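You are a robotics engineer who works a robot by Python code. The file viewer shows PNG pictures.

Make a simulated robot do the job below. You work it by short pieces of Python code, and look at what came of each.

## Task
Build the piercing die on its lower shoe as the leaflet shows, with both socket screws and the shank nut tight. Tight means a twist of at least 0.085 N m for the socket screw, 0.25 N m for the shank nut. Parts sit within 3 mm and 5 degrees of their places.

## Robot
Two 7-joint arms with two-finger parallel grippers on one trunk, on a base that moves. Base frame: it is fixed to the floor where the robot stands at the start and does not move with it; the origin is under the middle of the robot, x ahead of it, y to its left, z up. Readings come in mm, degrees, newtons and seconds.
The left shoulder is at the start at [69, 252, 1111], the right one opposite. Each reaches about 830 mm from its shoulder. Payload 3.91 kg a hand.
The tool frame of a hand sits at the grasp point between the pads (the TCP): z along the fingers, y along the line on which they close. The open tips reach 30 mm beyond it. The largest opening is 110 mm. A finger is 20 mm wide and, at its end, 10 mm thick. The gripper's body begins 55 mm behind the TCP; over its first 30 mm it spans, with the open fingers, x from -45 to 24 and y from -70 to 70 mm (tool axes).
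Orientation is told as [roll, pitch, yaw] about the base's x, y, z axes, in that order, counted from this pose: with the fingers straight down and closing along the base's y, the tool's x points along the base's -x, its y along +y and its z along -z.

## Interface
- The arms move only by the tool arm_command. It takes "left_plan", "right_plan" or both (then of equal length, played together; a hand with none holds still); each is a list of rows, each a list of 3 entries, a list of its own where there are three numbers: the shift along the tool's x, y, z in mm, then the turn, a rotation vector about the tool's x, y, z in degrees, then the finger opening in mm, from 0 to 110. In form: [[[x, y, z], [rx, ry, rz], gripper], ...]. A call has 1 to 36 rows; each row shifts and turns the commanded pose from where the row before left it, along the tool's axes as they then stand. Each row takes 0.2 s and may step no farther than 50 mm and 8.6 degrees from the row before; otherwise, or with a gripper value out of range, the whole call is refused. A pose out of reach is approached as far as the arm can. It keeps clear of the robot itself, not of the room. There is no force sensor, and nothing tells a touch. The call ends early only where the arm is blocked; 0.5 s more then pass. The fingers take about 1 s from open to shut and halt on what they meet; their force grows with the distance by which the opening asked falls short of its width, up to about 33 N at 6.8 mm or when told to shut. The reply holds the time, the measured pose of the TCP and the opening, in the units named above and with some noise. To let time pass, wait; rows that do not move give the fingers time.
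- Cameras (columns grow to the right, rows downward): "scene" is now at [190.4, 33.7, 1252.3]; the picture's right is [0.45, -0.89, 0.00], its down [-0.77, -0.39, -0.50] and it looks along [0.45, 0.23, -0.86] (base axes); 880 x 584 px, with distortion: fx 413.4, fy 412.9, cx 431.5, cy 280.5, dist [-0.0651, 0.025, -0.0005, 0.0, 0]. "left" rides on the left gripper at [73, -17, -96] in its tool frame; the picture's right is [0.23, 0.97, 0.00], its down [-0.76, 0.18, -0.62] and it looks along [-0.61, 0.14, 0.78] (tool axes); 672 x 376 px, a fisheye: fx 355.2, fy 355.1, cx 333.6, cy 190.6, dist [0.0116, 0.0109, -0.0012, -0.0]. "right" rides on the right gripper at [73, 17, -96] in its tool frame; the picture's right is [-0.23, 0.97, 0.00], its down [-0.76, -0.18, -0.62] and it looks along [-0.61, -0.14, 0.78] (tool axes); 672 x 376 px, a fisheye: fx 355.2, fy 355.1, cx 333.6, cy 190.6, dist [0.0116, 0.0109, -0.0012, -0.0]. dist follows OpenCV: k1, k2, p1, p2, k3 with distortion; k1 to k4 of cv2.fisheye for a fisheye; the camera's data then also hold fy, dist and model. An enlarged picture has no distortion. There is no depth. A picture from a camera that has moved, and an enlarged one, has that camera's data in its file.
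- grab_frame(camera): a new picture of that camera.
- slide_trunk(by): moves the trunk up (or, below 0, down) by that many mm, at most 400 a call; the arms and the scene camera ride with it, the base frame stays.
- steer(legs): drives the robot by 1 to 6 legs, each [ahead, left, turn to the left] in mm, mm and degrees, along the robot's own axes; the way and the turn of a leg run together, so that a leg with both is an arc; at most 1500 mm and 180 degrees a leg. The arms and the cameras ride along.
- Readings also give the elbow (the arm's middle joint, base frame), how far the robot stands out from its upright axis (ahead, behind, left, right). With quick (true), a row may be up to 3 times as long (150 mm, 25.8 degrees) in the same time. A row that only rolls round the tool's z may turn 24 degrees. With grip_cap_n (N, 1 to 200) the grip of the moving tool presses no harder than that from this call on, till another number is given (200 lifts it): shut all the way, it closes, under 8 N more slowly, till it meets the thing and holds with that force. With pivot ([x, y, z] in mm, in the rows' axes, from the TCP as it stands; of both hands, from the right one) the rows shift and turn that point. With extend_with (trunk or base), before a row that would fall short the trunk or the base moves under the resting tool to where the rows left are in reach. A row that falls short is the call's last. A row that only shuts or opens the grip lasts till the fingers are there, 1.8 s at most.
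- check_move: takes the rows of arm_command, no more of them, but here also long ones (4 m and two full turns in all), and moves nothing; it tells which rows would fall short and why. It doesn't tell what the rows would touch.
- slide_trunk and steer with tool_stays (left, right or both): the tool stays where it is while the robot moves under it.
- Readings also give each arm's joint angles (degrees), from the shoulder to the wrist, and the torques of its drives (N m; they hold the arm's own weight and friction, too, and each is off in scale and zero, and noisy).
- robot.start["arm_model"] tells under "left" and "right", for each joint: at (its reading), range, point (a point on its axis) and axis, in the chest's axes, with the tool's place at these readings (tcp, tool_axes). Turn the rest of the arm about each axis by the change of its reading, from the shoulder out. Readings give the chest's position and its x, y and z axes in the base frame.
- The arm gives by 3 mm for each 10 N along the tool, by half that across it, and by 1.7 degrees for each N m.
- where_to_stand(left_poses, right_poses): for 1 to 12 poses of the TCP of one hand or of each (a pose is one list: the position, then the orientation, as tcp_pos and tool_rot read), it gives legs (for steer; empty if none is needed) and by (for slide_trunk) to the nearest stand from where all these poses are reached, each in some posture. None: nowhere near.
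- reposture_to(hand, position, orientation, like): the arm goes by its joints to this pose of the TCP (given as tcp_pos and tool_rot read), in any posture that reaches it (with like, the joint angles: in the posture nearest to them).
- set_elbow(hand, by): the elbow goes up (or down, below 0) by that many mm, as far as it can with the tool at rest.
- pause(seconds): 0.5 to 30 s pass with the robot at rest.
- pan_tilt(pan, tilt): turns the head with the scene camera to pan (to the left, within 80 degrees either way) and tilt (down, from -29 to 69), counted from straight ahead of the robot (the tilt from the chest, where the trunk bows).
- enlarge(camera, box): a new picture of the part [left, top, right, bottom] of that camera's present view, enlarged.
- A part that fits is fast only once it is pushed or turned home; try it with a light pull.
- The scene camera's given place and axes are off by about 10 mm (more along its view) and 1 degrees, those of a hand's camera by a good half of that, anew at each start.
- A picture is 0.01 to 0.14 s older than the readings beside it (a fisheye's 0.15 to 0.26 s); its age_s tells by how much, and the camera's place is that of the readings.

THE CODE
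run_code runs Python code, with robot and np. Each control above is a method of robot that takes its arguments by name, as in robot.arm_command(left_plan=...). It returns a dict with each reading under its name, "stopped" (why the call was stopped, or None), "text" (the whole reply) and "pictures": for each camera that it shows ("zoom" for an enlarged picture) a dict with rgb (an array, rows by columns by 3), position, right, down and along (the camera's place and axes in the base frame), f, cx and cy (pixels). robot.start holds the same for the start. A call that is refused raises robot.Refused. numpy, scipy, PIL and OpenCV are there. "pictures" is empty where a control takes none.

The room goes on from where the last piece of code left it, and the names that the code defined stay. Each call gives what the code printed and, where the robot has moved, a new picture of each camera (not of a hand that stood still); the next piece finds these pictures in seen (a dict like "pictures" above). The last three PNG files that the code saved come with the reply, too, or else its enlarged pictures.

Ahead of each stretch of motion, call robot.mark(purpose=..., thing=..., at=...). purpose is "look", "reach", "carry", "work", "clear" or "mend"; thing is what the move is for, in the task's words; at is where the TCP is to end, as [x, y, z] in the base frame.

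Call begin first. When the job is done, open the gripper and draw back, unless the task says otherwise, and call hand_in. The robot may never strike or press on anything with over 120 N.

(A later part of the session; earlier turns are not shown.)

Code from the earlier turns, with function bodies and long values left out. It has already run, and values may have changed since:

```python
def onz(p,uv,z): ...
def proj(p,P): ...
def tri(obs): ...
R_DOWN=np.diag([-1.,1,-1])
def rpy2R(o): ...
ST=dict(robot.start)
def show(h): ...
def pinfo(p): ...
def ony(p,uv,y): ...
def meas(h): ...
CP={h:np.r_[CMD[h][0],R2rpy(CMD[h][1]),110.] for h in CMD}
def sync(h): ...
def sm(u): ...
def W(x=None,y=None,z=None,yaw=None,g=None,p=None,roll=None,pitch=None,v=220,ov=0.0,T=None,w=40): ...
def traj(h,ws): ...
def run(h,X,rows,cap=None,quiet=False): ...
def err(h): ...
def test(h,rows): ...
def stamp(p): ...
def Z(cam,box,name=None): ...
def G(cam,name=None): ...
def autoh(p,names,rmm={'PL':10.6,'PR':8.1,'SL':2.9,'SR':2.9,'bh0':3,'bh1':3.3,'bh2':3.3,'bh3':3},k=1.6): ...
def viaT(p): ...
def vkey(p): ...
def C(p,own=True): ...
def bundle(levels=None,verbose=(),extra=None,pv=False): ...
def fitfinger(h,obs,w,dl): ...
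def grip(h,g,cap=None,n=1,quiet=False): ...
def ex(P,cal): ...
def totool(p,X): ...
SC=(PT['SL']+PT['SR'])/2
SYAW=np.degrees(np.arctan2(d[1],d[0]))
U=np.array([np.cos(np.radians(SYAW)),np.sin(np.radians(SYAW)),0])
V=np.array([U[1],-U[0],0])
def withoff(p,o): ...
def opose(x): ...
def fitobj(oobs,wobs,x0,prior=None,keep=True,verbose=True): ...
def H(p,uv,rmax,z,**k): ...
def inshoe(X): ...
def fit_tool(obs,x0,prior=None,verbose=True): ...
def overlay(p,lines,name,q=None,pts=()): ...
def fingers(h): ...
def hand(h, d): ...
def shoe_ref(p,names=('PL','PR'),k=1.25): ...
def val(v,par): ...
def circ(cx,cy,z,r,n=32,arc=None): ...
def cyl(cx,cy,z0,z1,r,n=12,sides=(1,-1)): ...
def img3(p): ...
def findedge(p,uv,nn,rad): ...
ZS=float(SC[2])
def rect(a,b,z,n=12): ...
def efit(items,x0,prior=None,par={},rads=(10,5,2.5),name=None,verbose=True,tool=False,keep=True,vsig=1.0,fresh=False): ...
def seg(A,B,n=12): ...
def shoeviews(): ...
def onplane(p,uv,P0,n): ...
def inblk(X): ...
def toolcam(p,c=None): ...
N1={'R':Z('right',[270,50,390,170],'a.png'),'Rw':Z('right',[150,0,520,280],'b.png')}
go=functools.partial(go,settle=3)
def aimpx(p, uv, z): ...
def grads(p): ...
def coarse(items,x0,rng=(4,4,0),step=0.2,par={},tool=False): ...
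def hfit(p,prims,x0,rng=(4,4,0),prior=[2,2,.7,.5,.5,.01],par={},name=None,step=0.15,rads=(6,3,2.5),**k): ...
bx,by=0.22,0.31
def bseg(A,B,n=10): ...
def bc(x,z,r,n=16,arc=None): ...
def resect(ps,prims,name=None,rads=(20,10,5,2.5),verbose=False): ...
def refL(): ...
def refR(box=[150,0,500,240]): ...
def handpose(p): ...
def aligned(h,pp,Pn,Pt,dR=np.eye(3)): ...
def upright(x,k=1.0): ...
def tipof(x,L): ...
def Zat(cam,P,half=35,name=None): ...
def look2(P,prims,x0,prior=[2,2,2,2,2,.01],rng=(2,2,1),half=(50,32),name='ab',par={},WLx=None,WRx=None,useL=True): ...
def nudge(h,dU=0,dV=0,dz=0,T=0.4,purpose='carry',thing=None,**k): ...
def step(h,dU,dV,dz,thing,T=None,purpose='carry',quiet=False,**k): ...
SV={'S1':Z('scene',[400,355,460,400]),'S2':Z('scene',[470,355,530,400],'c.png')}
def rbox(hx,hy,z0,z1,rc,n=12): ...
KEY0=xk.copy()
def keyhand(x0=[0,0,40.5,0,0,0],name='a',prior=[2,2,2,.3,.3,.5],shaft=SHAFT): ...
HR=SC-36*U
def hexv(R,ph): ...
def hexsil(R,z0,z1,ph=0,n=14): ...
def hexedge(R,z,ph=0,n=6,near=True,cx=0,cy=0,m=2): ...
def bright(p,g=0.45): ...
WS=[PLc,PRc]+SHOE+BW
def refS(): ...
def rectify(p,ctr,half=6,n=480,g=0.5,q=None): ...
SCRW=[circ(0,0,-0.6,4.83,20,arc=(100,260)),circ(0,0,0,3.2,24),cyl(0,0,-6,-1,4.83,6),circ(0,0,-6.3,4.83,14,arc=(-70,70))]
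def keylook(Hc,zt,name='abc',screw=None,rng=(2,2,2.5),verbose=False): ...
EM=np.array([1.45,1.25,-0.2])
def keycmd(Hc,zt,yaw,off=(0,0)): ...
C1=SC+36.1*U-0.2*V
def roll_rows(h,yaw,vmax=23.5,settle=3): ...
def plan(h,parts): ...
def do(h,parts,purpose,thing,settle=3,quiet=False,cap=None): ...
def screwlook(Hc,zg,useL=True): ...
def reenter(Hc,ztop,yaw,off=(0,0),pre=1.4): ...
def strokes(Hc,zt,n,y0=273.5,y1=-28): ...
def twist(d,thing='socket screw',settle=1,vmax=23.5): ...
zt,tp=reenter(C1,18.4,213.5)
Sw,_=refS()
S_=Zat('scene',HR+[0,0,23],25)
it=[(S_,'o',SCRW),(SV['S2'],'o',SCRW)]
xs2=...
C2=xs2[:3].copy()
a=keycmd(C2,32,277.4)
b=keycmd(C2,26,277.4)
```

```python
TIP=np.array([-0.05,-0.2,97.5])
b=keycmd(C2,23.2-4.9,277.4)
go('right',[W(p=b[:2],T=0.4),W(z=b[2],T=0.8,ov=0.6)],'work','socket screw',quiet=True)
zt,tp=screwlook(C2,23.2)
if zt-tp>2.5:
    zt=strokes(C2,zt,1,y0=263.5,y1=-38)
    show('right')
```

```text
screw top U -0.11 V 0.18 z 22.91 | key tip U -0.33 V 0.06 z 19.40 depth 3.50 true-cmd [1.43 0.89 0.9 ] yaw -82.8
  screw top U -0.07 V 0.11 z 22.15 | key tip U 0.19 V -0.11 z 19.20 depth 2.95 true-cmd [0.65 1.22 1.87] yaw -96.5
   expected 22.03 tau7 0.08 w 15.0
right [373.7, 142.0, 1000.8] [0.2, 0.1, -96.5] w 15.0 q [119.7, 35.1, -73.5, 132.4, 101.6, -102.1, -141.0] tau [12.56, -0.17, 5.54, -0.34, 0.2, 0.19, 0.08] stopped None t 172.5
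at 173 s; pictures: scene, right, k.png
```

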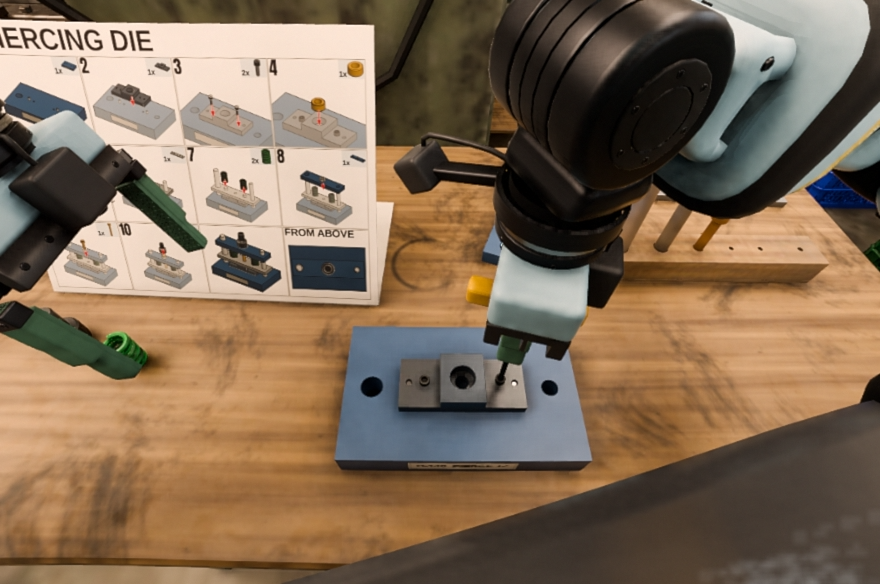

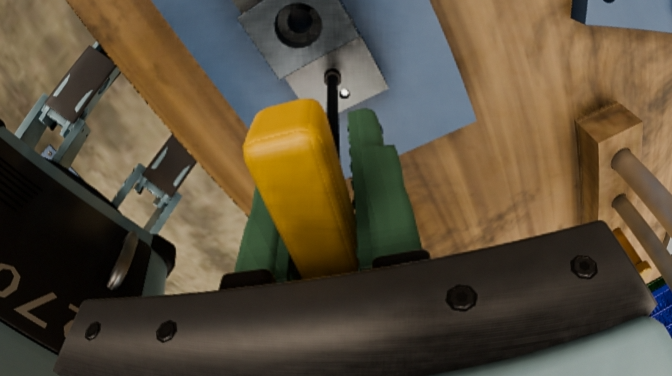

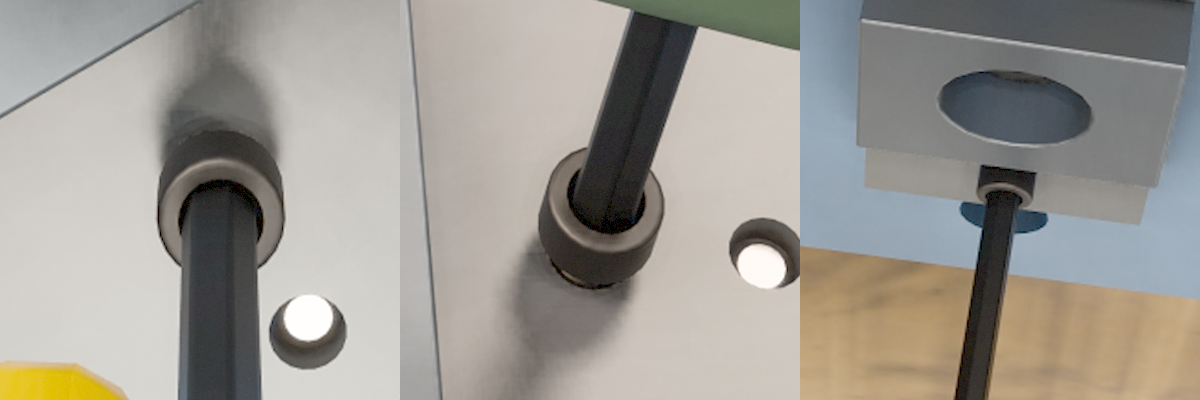

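```python
zt=strokes(C2,22.2,4,y0=263.5,y1=-38)
```

```text
screw top U -0.11 V 0.17 z 21.21 | key tip U -0.15 V -0.27 z 17.60 depth 3.61 true-cmd [1.15 1.17 0.94] yaw -96.7
   expected 21.36 tau7 0.1 w 15.0
  screw top U -0.09 V 0.12 z 20.48 | key tip U 0.03 V -0.31 z 17.37 depth 3.11 true-cmd [0.73 1.23 1.7 ] yaw -96.8
   expected 20.38 tau7 0.07 w 15.0
  screw top U -0.10 V 0.15 z 19.60 | key tip U 0.04 V -0.37 z 16.09 depth 3.51 true-cmd [0.29 1.28 1.15] yaw -96.6
   expected 19.64 tau7 0.08 w 15.0
  screw top U -0.08 V 0.14 z 18.75 | key tip U 0.04 V -0.29 z 15.42 depth 3.33 true-cmd [1.07 1.13 1.36] yaw -96.6
   expected 18.76 tau7 0.07 w 15.0
at 206 s; pictures: scene, right, k.png
```

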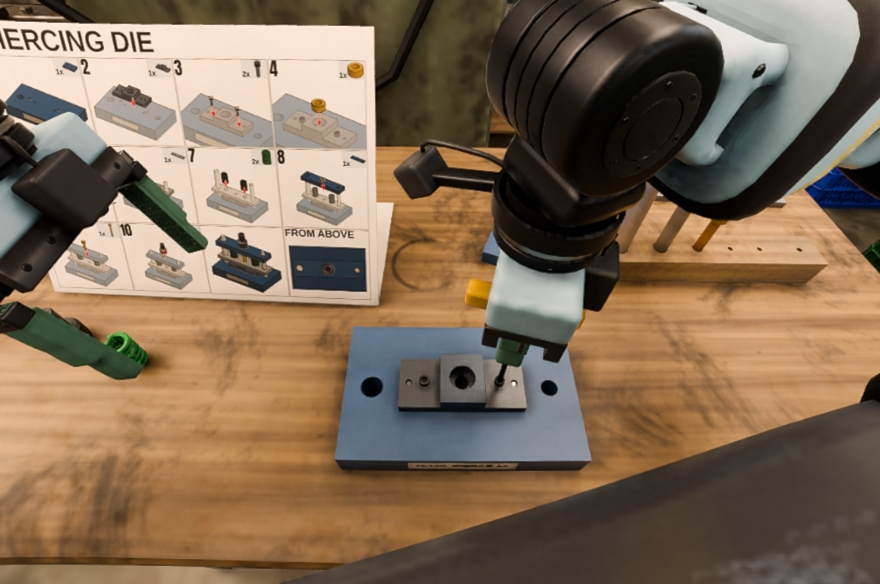

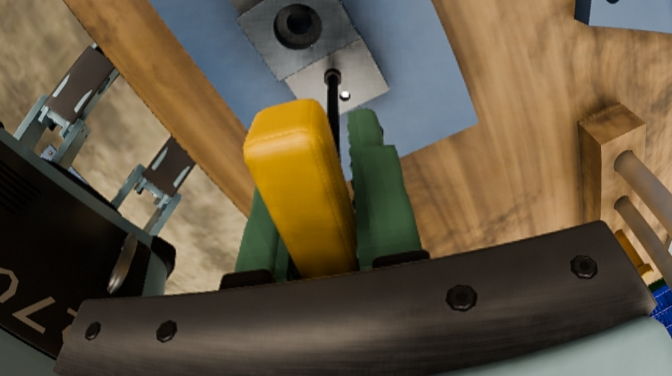

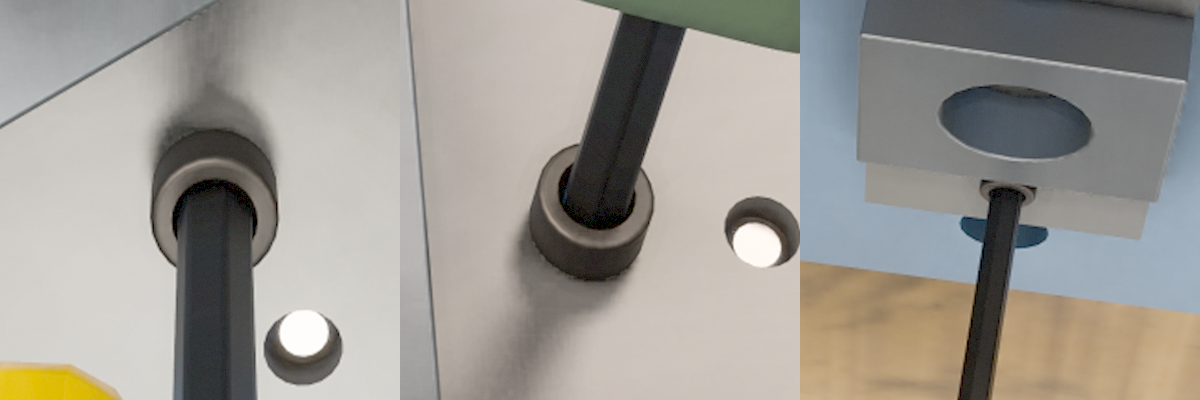

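```python
for d in (220,30,25,20,18):
    t7=twist(d)
    if t7>0.28: break
print(screwlook(C2,18.2))
```

```text
yaw 43.5 tau7 0.08 w 15.0 yaw err -0.10 q7 75.5
yaw 13.5 tau7 0.12 w 15.0 yaw err -0.30 q7 105.0
yaw -11.5 tau7 0.07 w 15.0 yaw err -0.20 q7 129.0
yaw -31.5 tau7 0.2 w 15.0 yaw err 0.10 q7 148.5
yaw -49.5 tau7 0.33 w 15.0 yaw err 0.20 q7 166.0
  screw top U -0.11 V 0.17 z 18.01 | key tip U -0.34 V -0.21 z 14.08 depth 3.93 true-cmd [1.25 0.88 0.02] yaw -49.2
(np.float64(18.01212481647474), np.float64(14.079154389666314))
at 212 s; pictures: scene, right, k.png
```

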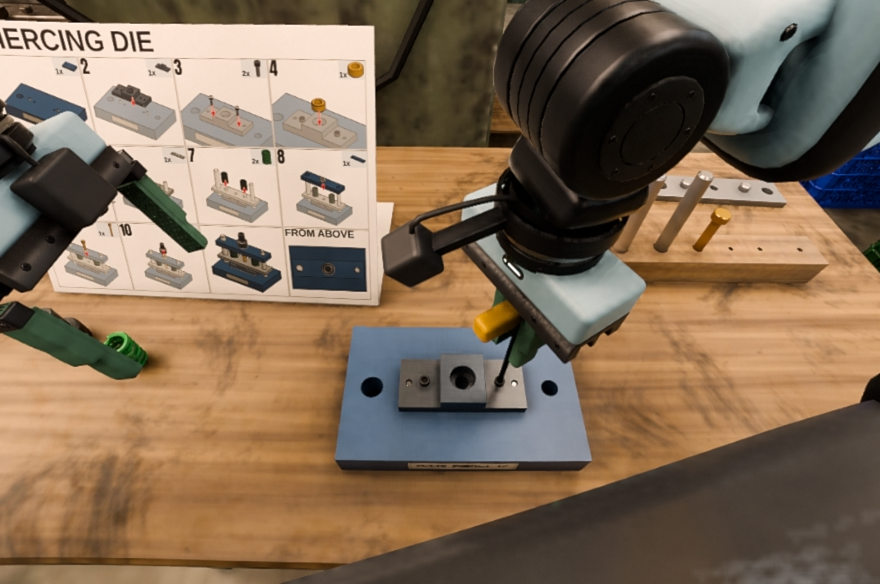

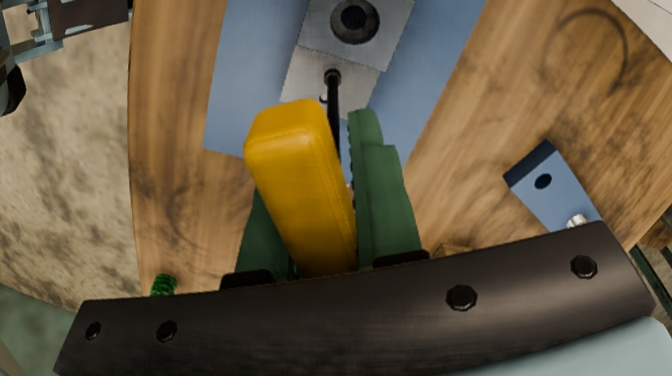

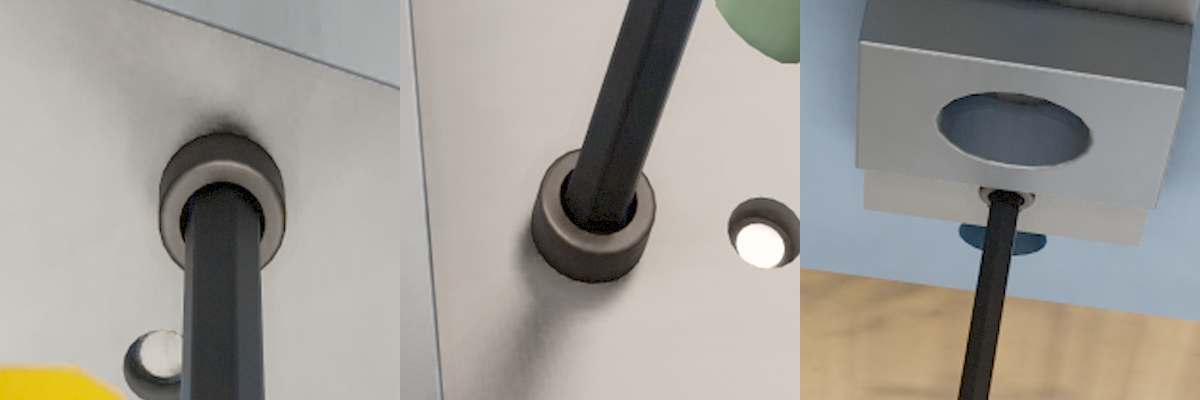

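```python
t,Rk=opose(KEY0);KHOLE=t+Rk@[0,0,-103.1];print(KHOLE)
ER=np.array([1.6,-0.3,-0.8])
tg=KHOLE+[0.5,0,10+97.5]-ER
do('right',[('roll',-47),[W(z=CP['right'][2]+15,T=0.5),W(z=1035,ov=0.6,v=100),W(520,-215,yaw=8.8,ov=0.7),W(p=tg[:2],ov=0.55,v=150),W(z=tg[2],ov=0.2,v=70)]],'carry','hex key')
p=Z('right',[295,35,365,105],'a.png');ps=Z('scene',[770,215,840,265],'b.png')
q=toolcam(p);print(proj(q,TIP),proj(q,TIP+[0,0,10]))
```

```text
[ 626.83 -242.55  889.74]
right [628.0, -241.3, 995.9] [-0.2, 0.2, 8.8] w 15.0 q [132.4, 86.6, -91.6, 93.8, 91.6, -102.1, 22.6] tau [9.86, -3.93, 8.61, 0.44, 0.06, -0.11, 0.06] stopped None t 217.0
  meas-cmd [ 2.27  0.95 -2.14 -0.23  0.17  0.  ]
[351.99 411.34] [351.98 364.98]
at 217 s; pictures: scene, right, a.png, b.png
```

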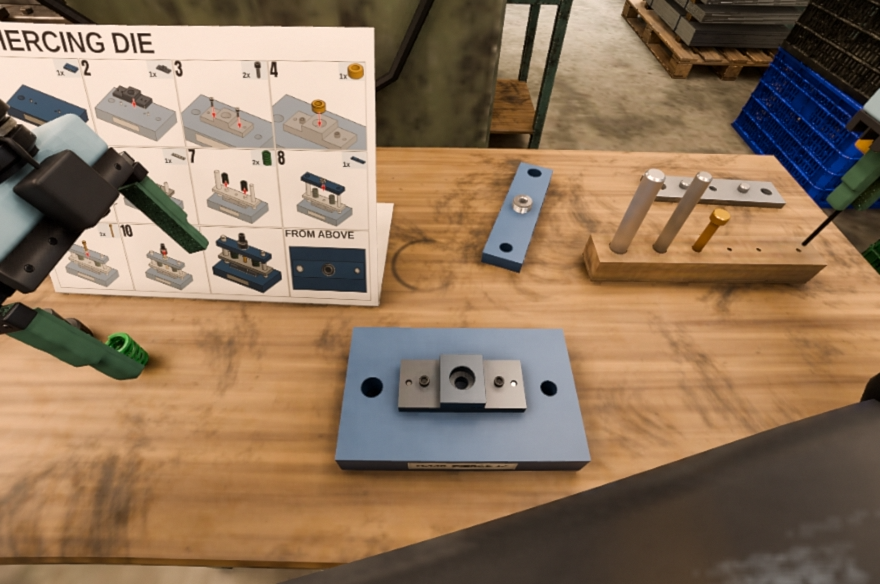

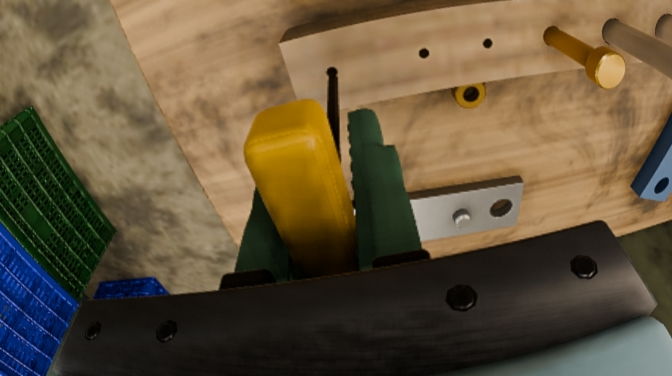

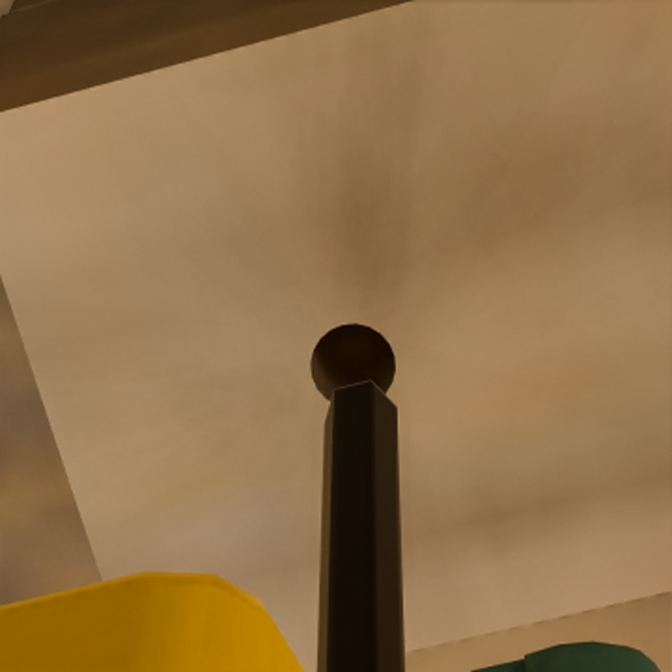

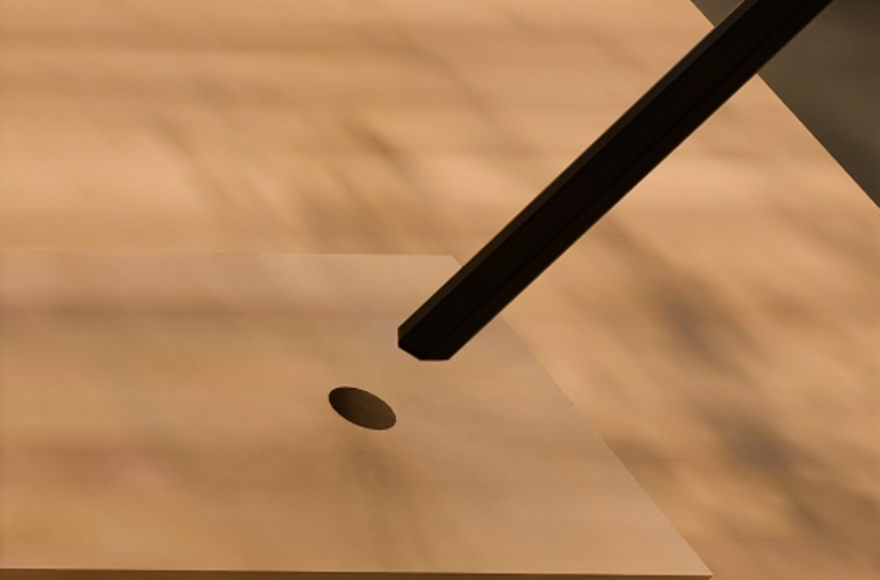

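```python
Ph,e1=tri([(C(p),(353,365)),(C(ps),(362,408))]);Pt_,e2=tri([(C(p),(361,412.5)),(C(ps),(425,341))]);print(Ph,e1,Pt_,e2,Ph-Pt_)
q=toolcam(p);a=R_DOWN@onz(q,np.array([361,412.5]),97.5);b=R_DOWN@onz(q,np.array([353.,365]),97.5+(Pt_-Ph)[2]);print(a,b,b-a)
d=hand('right',b-a)
c=CP['right'].copy()
go('right',[W(p=c[:2]+d[:2]*0.8,T=0.4),W(z=c[2]+d[2]-3,T=0.9,ov=0.8)],'carry','hex key')
Z('scene',[770,215,840,265],'b.png');Z('right',[295,35,365,105],'a.png')
```

```text
[ 626.56 -242.84  890.02] [1.04, 1.04] [ 626.51 -242.14  900.84] [1.15, 1.15] [  0.05  -0.7  -10.82]
[  0.3    0.45 -97.5 ] [   0.36   -0.19 -108.32] [  0.05  -0.64 -10.82]
right [626.8, -242.2, 982.0] [-0.3, 0.2, 8.8] w 15.0 q [130.7, 87.2, -92.3, 94.7, 91.3, -99.8, 22.7] tau [9.48, -3.42, 8.72, 0.41, 0.15, -0.03, 0.05] stopped None t 218.7
  meas-cmd [ 0.95  0.55 -2.22 -0.33  0.15  0.  ]
at 219 s; pictures: scene, right, b.png, a.png
```

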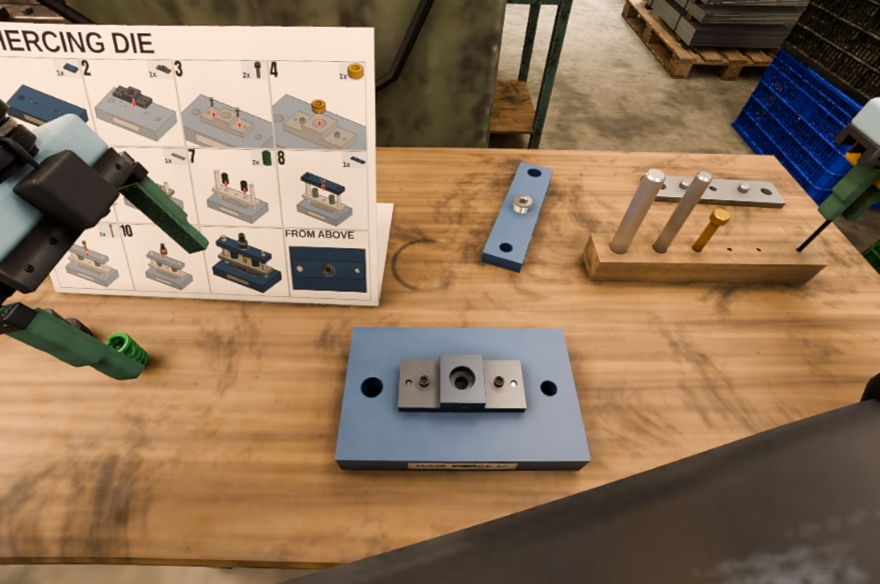

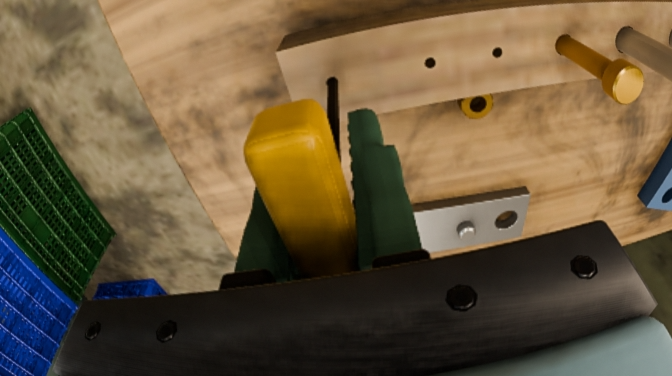

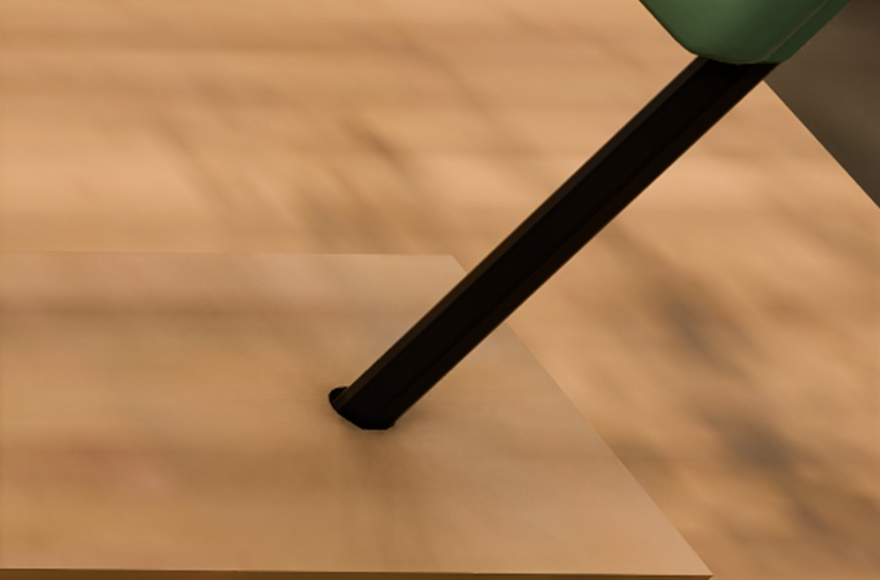

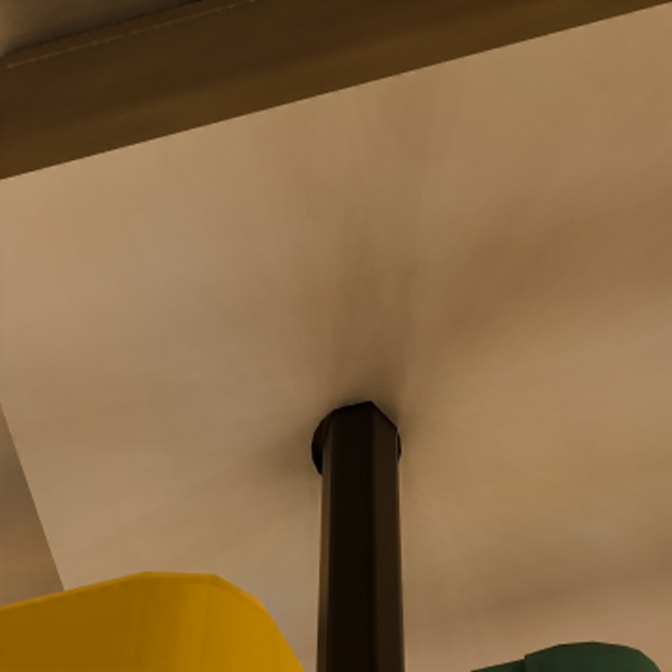

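```python
Bt=Z('right',[440,70,520,145])
c=CP['right'].copy()
go('right',[W(z=c[2]-32,T=1.2)],'carry','hex key',settle=1)
Bt2=Z('right',[450,85,540,170])
BUT=[circ(0,0,0,'ri',24),circ(0,0,0,'rt',24),circ(0,0,lambda p:-p['ch'],'ro',16,arc=(100,260))]
par=dict(ri=(6.2,.5),rt=(11.3,.8),ro=(12.3,.8),ch=(1,.3))
P0,e=tri([(C(N1['But']),(287,380)),(C(Bt),proj(Bt,onz(Bt,proj(Bt,np.array([660,-135,864.])),864)))]) if 0 else (onz(C(N1['But']),np.array([287.,380]),864),0);print(P0)
it=[(N1['But'],'o',BUT+[circ(0,0,'zb','ro',10,arc=(-30,40))]),(Bt,'o',BUT)];par['zb']=(-14,2)
x0=coarse(it,[*P0,0,0,0],(3,3,4),0.4,par)
xbut,pb=efit(it,x0,prior=[3,3,3,.05,.05,.01],par=par,rads=(16,10,6,3,2.5),name='ab')
BORE=[circ(bx,by,ZS+24,'rb',28),circ(bx,by,'zf','rb',12,arc=(130,230)),circ(bx,by,'zf','r2',14,arc=(90,270))]
Sw,_=refS();Sb=Zat('scene',SC+[0,0,24],30)
_,pbore=efit([(Sb,'w',WS+BORE),(Sw,'w',WS)],np.zeros(6),par=dict(rb=(13.2,.5),zf=(ZS+11,2),r2=(7.3,.7)),rads=(16,10,5,3),name='c');print(pbore['zf']-ZS)
```

```text
right [627.0, -242.5, 952.8] [-0.3, 0.1, 8.8] w 15.0 q [127.3, 87.9, -93.7, 95.3, 90.6, -94.9, 22.7] tau [7.1, -2.65, 6.69, 0.06, 0.22, -0.1, 0.03] stopped None t 220.2
  meas-cmd [ 1.15  0.25  0.58 -0.31  0.05  0.  ]
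[ 657.88 -145.79  864.  ]
pose [ 659.26 -145.2   860.9    -0.     -0.      0.  ] +- [1.08 1.14 2.21 0.05 0.05 0.01] {'ri': (6.27, 0.07), 'rt': (11.0, 0.13), 'ro': (11.96, 0.15), 'ch': (1.06, 0.16), 'zb': (-11.6, 0.3)} ['r/o 71/73', 'r/o 50/54']
  in shoe frame [-364.38  236.39  -25.2 ] dyaw -98.85  views [('r', array([-0.76, -0.12, -0.28,  0.02, -0.07, -0.01])), ('r', array([ 0.37, -0.74, -0.36,  0.08,  0.06, -0.02]))]
pose [0. 0. 0. 0. 0. 0.] +- [5. 5. 5. 3. 3. 3.] {'rb': (12.35, 0.06), 'zf': (897.74, 0.23), 'r2': (7.13, 0.1)} ['s/w 54/81', 's/w 239/255']
  in shoe frame [-119.51 -392.7  -886.09] dyaw -98.85  views [('s', array([-0.32,  0.02,  0.11, -0.01,  0.01, -0.03]))]
11.651547218919404
at 220 s; pictures: scene, right, a.png, b.png, c.png
```

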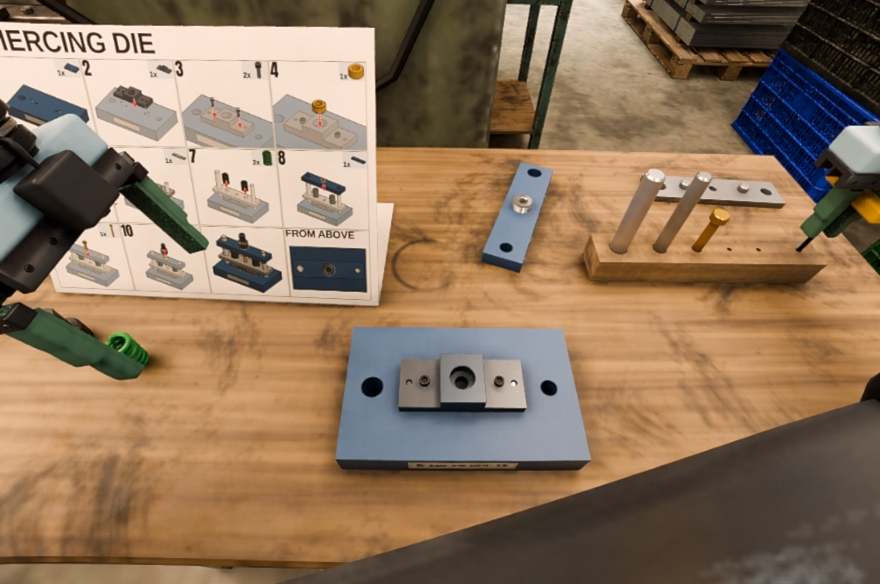

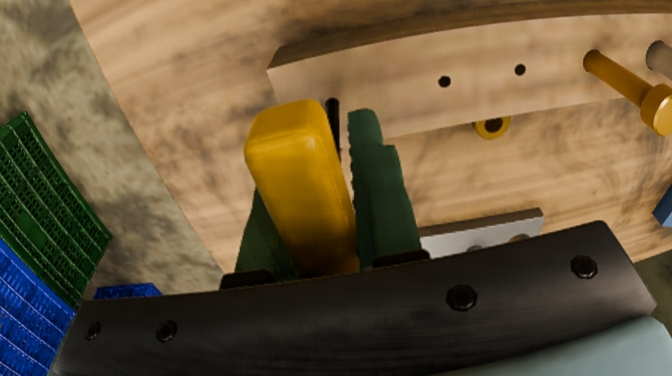

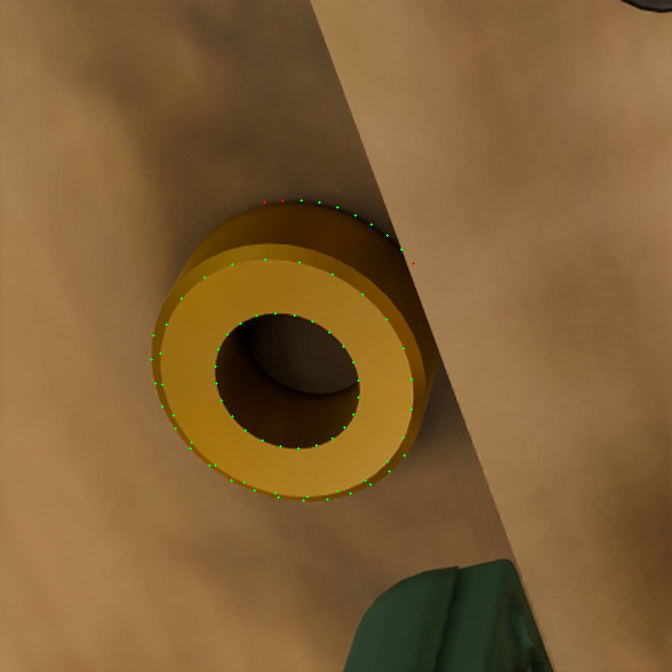

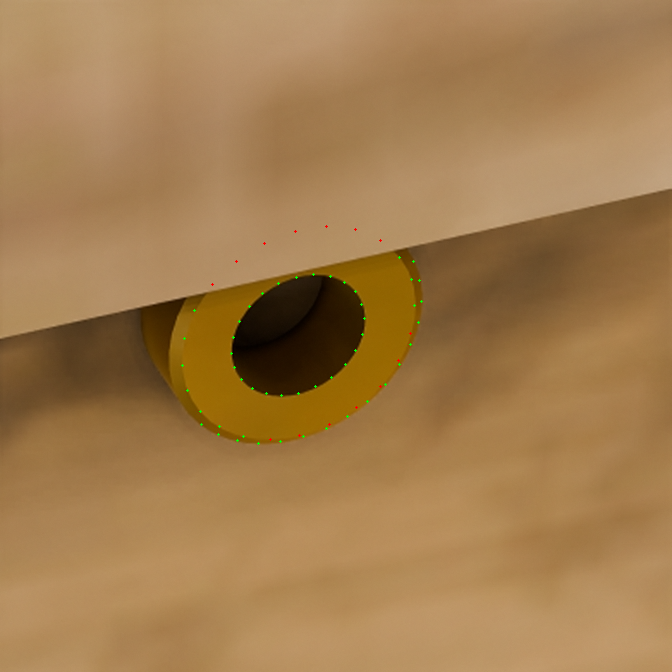

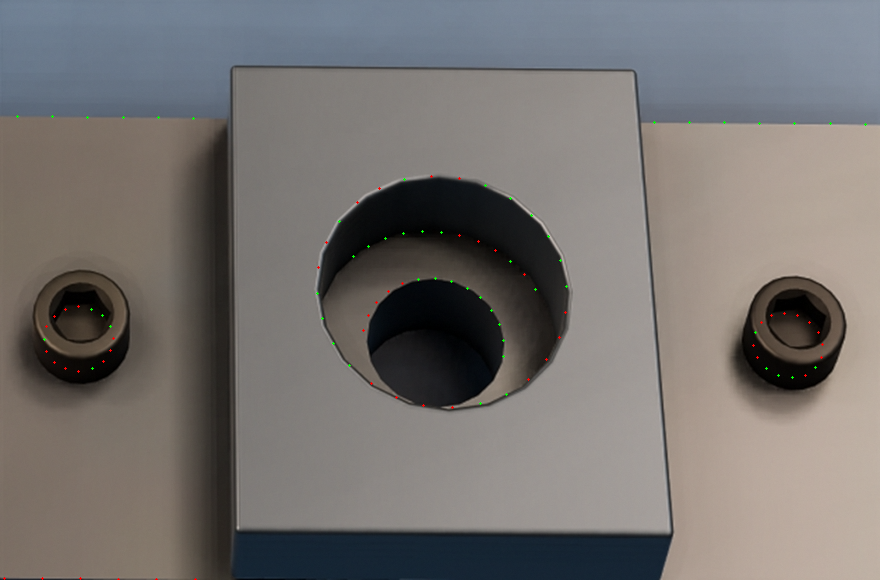

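```python
c=CP['right'].copy()
go('right',[W(g=30,z=c[2]+1,T=0.4),W(z=1030,v=150)],'clear','hex key',settle=0,quiet=True)
BP=np.array([659.0,-145.3,862])
go('right',[W(z=1036,T=0.3),W(p=(BP-ER)[:2],g=40,ov=0.9,v=160),W(z=915,ov=0.2,v=150)],'reach','die button')
BUT=[circ(0,0,0,6.25,24),circ(0,0,0,10.97,24),circ(0,0,-1.05,11.93,16,arc=(100,260))]
p=Z('right',[275,60,385,170]);xh,_=hfit(p,BUT,[0,0,-52,0,0,0],rng=(5,5,0),prior=[2,2,1.5,.2,.2,.01],name='a',step=0.25)
```

```text
right [659.8, -144.8, 912.2] [-0.3, 0.2, 8.8] w 40.2 q [120.0, 74.3, -93.3, 92.5, 90.1, -88.2, 33.4] tau [12.64, 0.07, 8.69, 0.44, 0.06, -0.08, 0.07] stopped None t 225.2
  meas-cmd [ 2.4   0.2  -2.8  -0.33  0.15  0.  ]
pose [ -0.68  -0.05 -51.23   0.02  -0.02  -0.  ] +- [0.15 0.04 0.3  0.19 0.19 0.01] {} ['r/o 57/57']
at 225 s; pictures: scene, right, a.png
```

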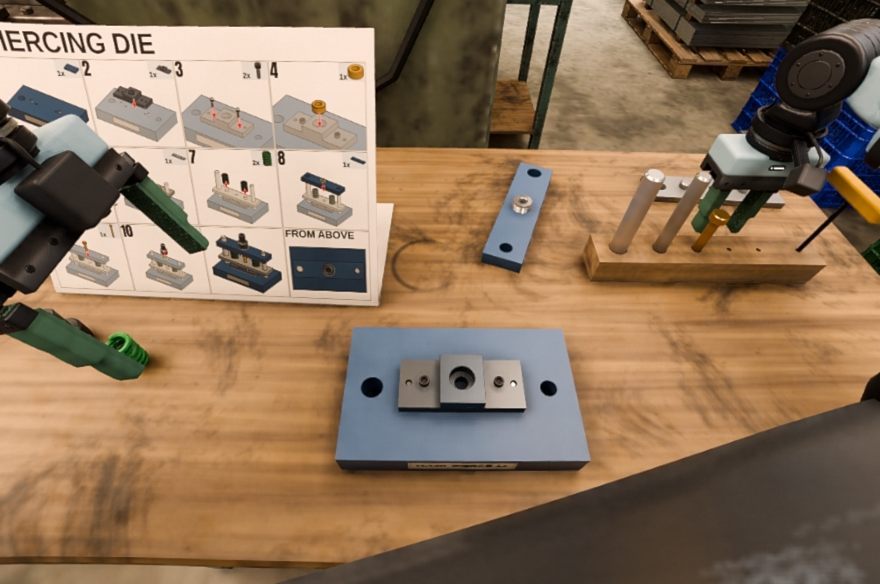

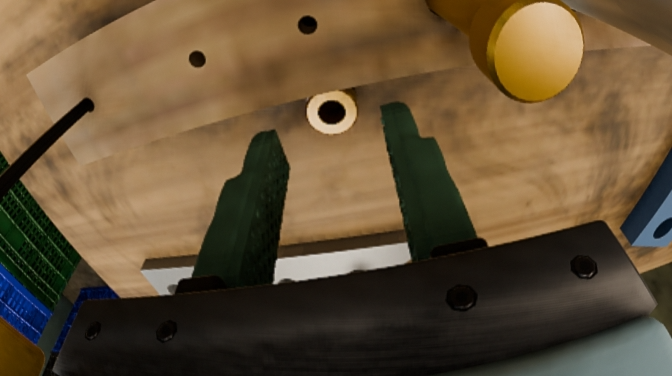

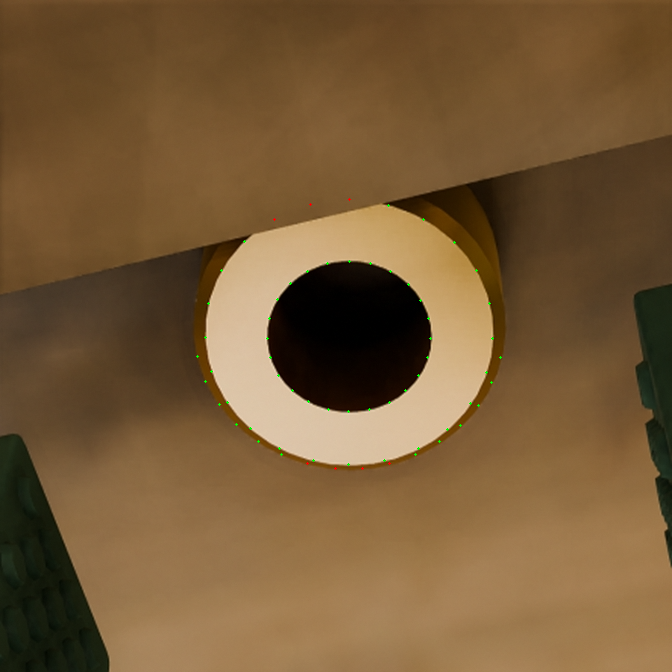

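```python
tg=CP['right'][:3]+hand('right',[xh[0]*0.7,xh[1],xh[2]+23.4])
go('right',[W(p=tg,g=32,T=0.9)],'reach','die button',settle=1,quiet=True)
grip('right',0,n=2)
p=Z('right',[275,85,395,205]);xh,_=hfit(p,BUT,[0,0,-23.4,0,0,0],rng=(2,1,2),prior=[2,2,1.5,1,1,.01],name='a',step=0.25)
```

```text
right [657.3, -143.3, 885.6] [-0.2, 0.2, 8.8] w 22.4 q [116.9, 74.3, -93.9, 92.7, 89.1, -84.5, 33.6] tau [12.48, 0.2, 8.54, 0.4, 0.02, -0.07, 0.09] stopped None t 227.4
  meas-cmd [ 0.37  1.82 -1.57 -0.23  0.17  0.  ]
pose [  1.31   0.04 -25.01  -0.05  -0.13  -0.  ] +- [0.24 0.06 0.4  0.45 0.6  0.01] {} ['r/o 42/50']
at 227 s; pictures: scene, right, a.png
```

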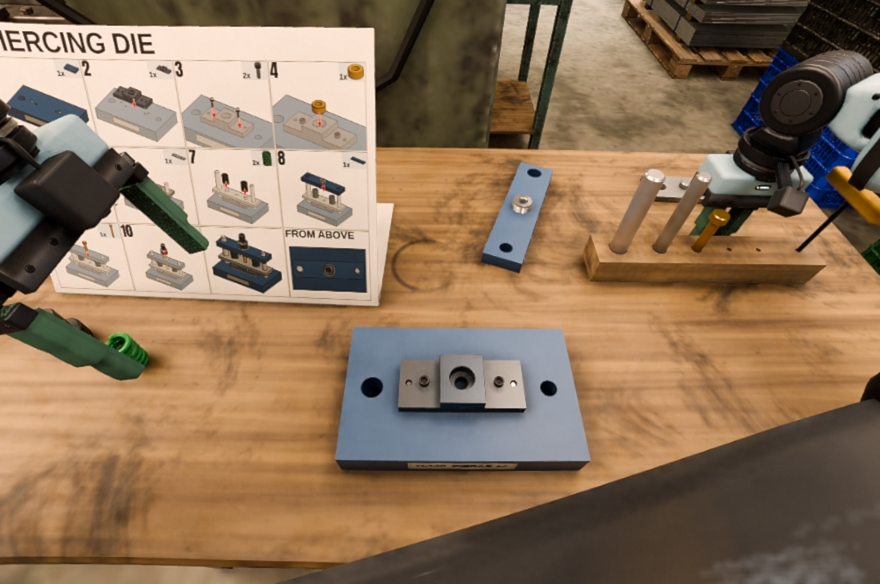

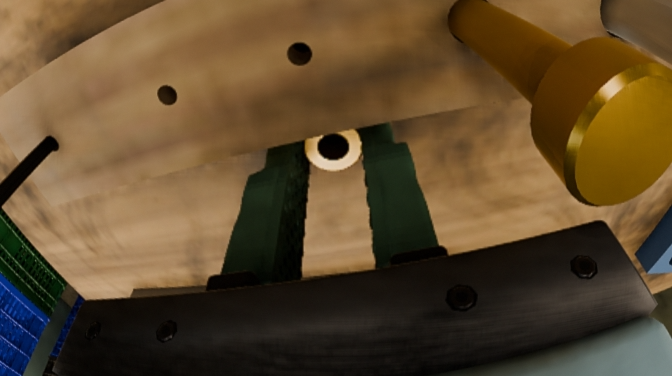

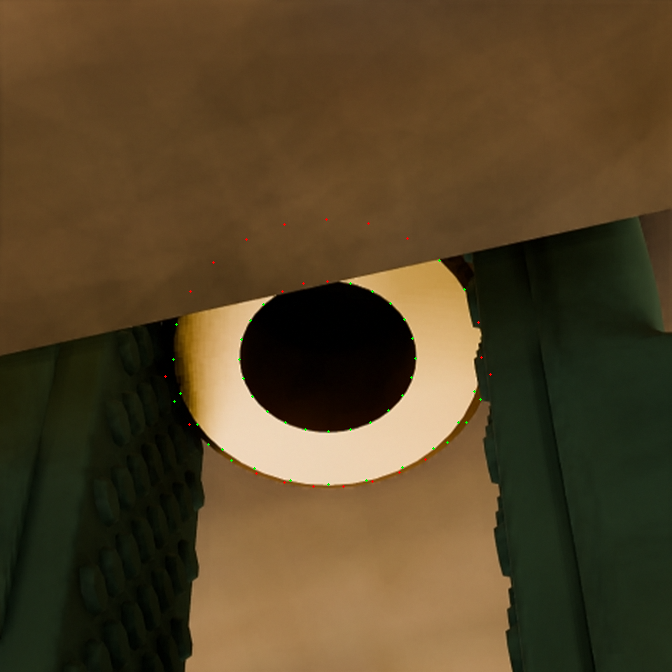

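```python
BH=xh.copy()
CB=SC+0.2*U-0.3*V
def cmd_for(Pworld,inhand,yaw,E=None): return np.array(Pworld)-rpy2R([0,0,yaw])@R_DOWN@inhand-(EM if E is None else E)
tg=cmd_for(CB+[0,0,24+12+5],BH[:3],98.85)
go('right',[W(z=1000,v=150),W(530,-150,ov=0.25,v=150),W(p=tg[:2],yaw=98.85,ov=0.5,w=50),W(z=tg[2],ov=0.3,v=90)],'carry','die button')
BUTW=[circ(0,0,0,6.25,24),circ(0,0,0,10.97,16,arc=(-50,50)),circ(0,0,-11.0,11.93,16,arc=(-55,55))]
xb_,pp,_=look2(CB+[0,0,35],BUTW,[*(CB+[0,0,41]),0,0,0],prior=[2,2,2,1,1,.01],half=(60,32))
```

```text
right [368.5, 178.0, 950.6] [0.2, 0.1, 98.9] w 22.4 q [123.9, 30.2, -90.2, 129.0, 95.3, -89.2, 23.7] tau [15.01, -0.24, 7.63, -0.22, 0.09, -0.06, 0.07] stopped None t 234.1
  meas-cmd [ 0.39  1.9  -1.71 -0.13  0.18  0.05]
pose [368.48 178.58 925.84   0.12   0.2    0.  ] +- [0.07 0.08 0.08 0.23 0.34 0.01] {} ['r/o 56/56', 'l/o 49/56', 'l/w 173/190', 'l/w 54/77', 'r/w 142/163', 'r/w 8/18']
  in shoe frame [ 0.27 -1.14 39.74] dyaw -98.85  views [('r', array([ 0.49,  1.8 , -0.05, -0.13, -0.08, -0.03])), ('l', array([-0.58, -0.76,  0.74,  0.18,  0.06, -0.03]))]
  hand [-0.91 -0.98 64.59] [ 0.17  0.16 98.87] true-cmd [ 0.71  1.34 -1.62]
at 234 s; pictures: scene, right, a.png, b.png
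```

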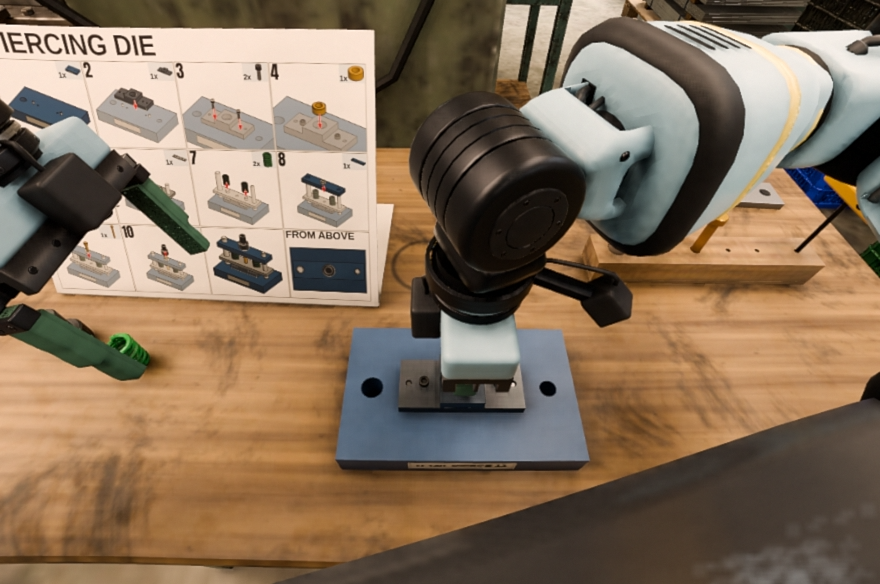

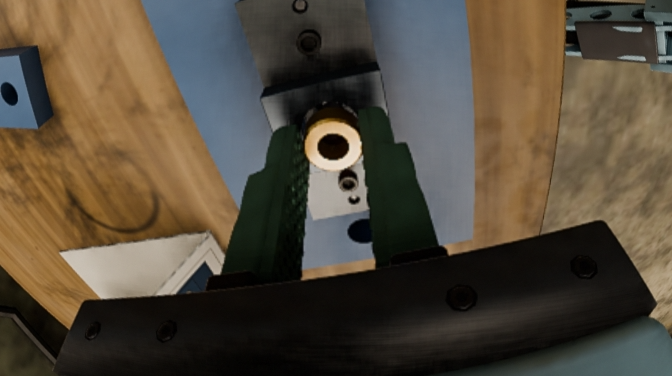

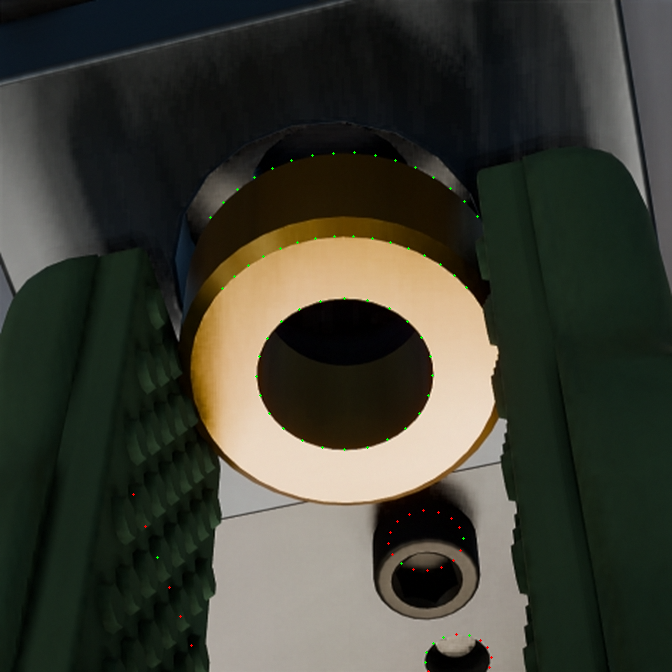

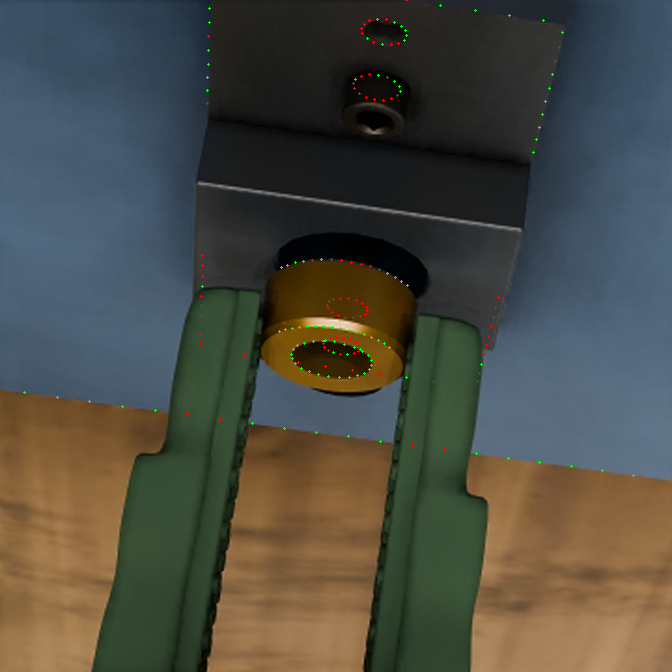

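```python
step('right',0,0.35,-10,'die button',T=1.0)
BUTT=[circ(0,0,0,6.25,24),circ(0,0,0,10.97,16,arc=(-50,50))]
xb_,pp,_=look2(CB+[0,0,28],BUTT,[*(CB+[0,0,31]),0,0,0],prior=[2,2,2,2,2,.01],half=(60,32),rng=(1.5,1.5,4))
```

```text
right [368.8, 176.6, 940.2] [0.2, 0.1, 98.9] w 22.4 q [125.0, 30.2, -91.9, 129.1, 95.0, -87.8, 23.7] tau [14.72, -0.05, 7.67, 0.05, 0.1, -0.09, 0.09] stopped None t 236.0
  meas-cmd [ 0.35  0.45 -2.11 -0.13  0.18  0.05]
pose [369.33 178.34 916.59  -0.06   0.19  -0.  ] +- [0.07 0.09 0.07 0.34 0.48 0.01] {} ['r/o 40/40', 'l/o 39/40', 'l/w 193/211', 'l/w 76/113', 'r/w 138/164', 'r/w 4/8']
  in shoe frame [-0.1  -0.33 30.5 ] dyaw -98.85  views [('r', array([-0.29,  1.3 ,  0.21, -0.11, -0.09,  0.05])), ('l', array([-0.62, -0.73,  0.73,  0.17,  0.07, -0.02]))]
  hand [-1.28 -0.26 55.42] [ 0.05  0.16 98.85] true-cmd [ 1.13  1.04 -0.79]
at 236 s; pictures: scene, right, a.png, b.png
```

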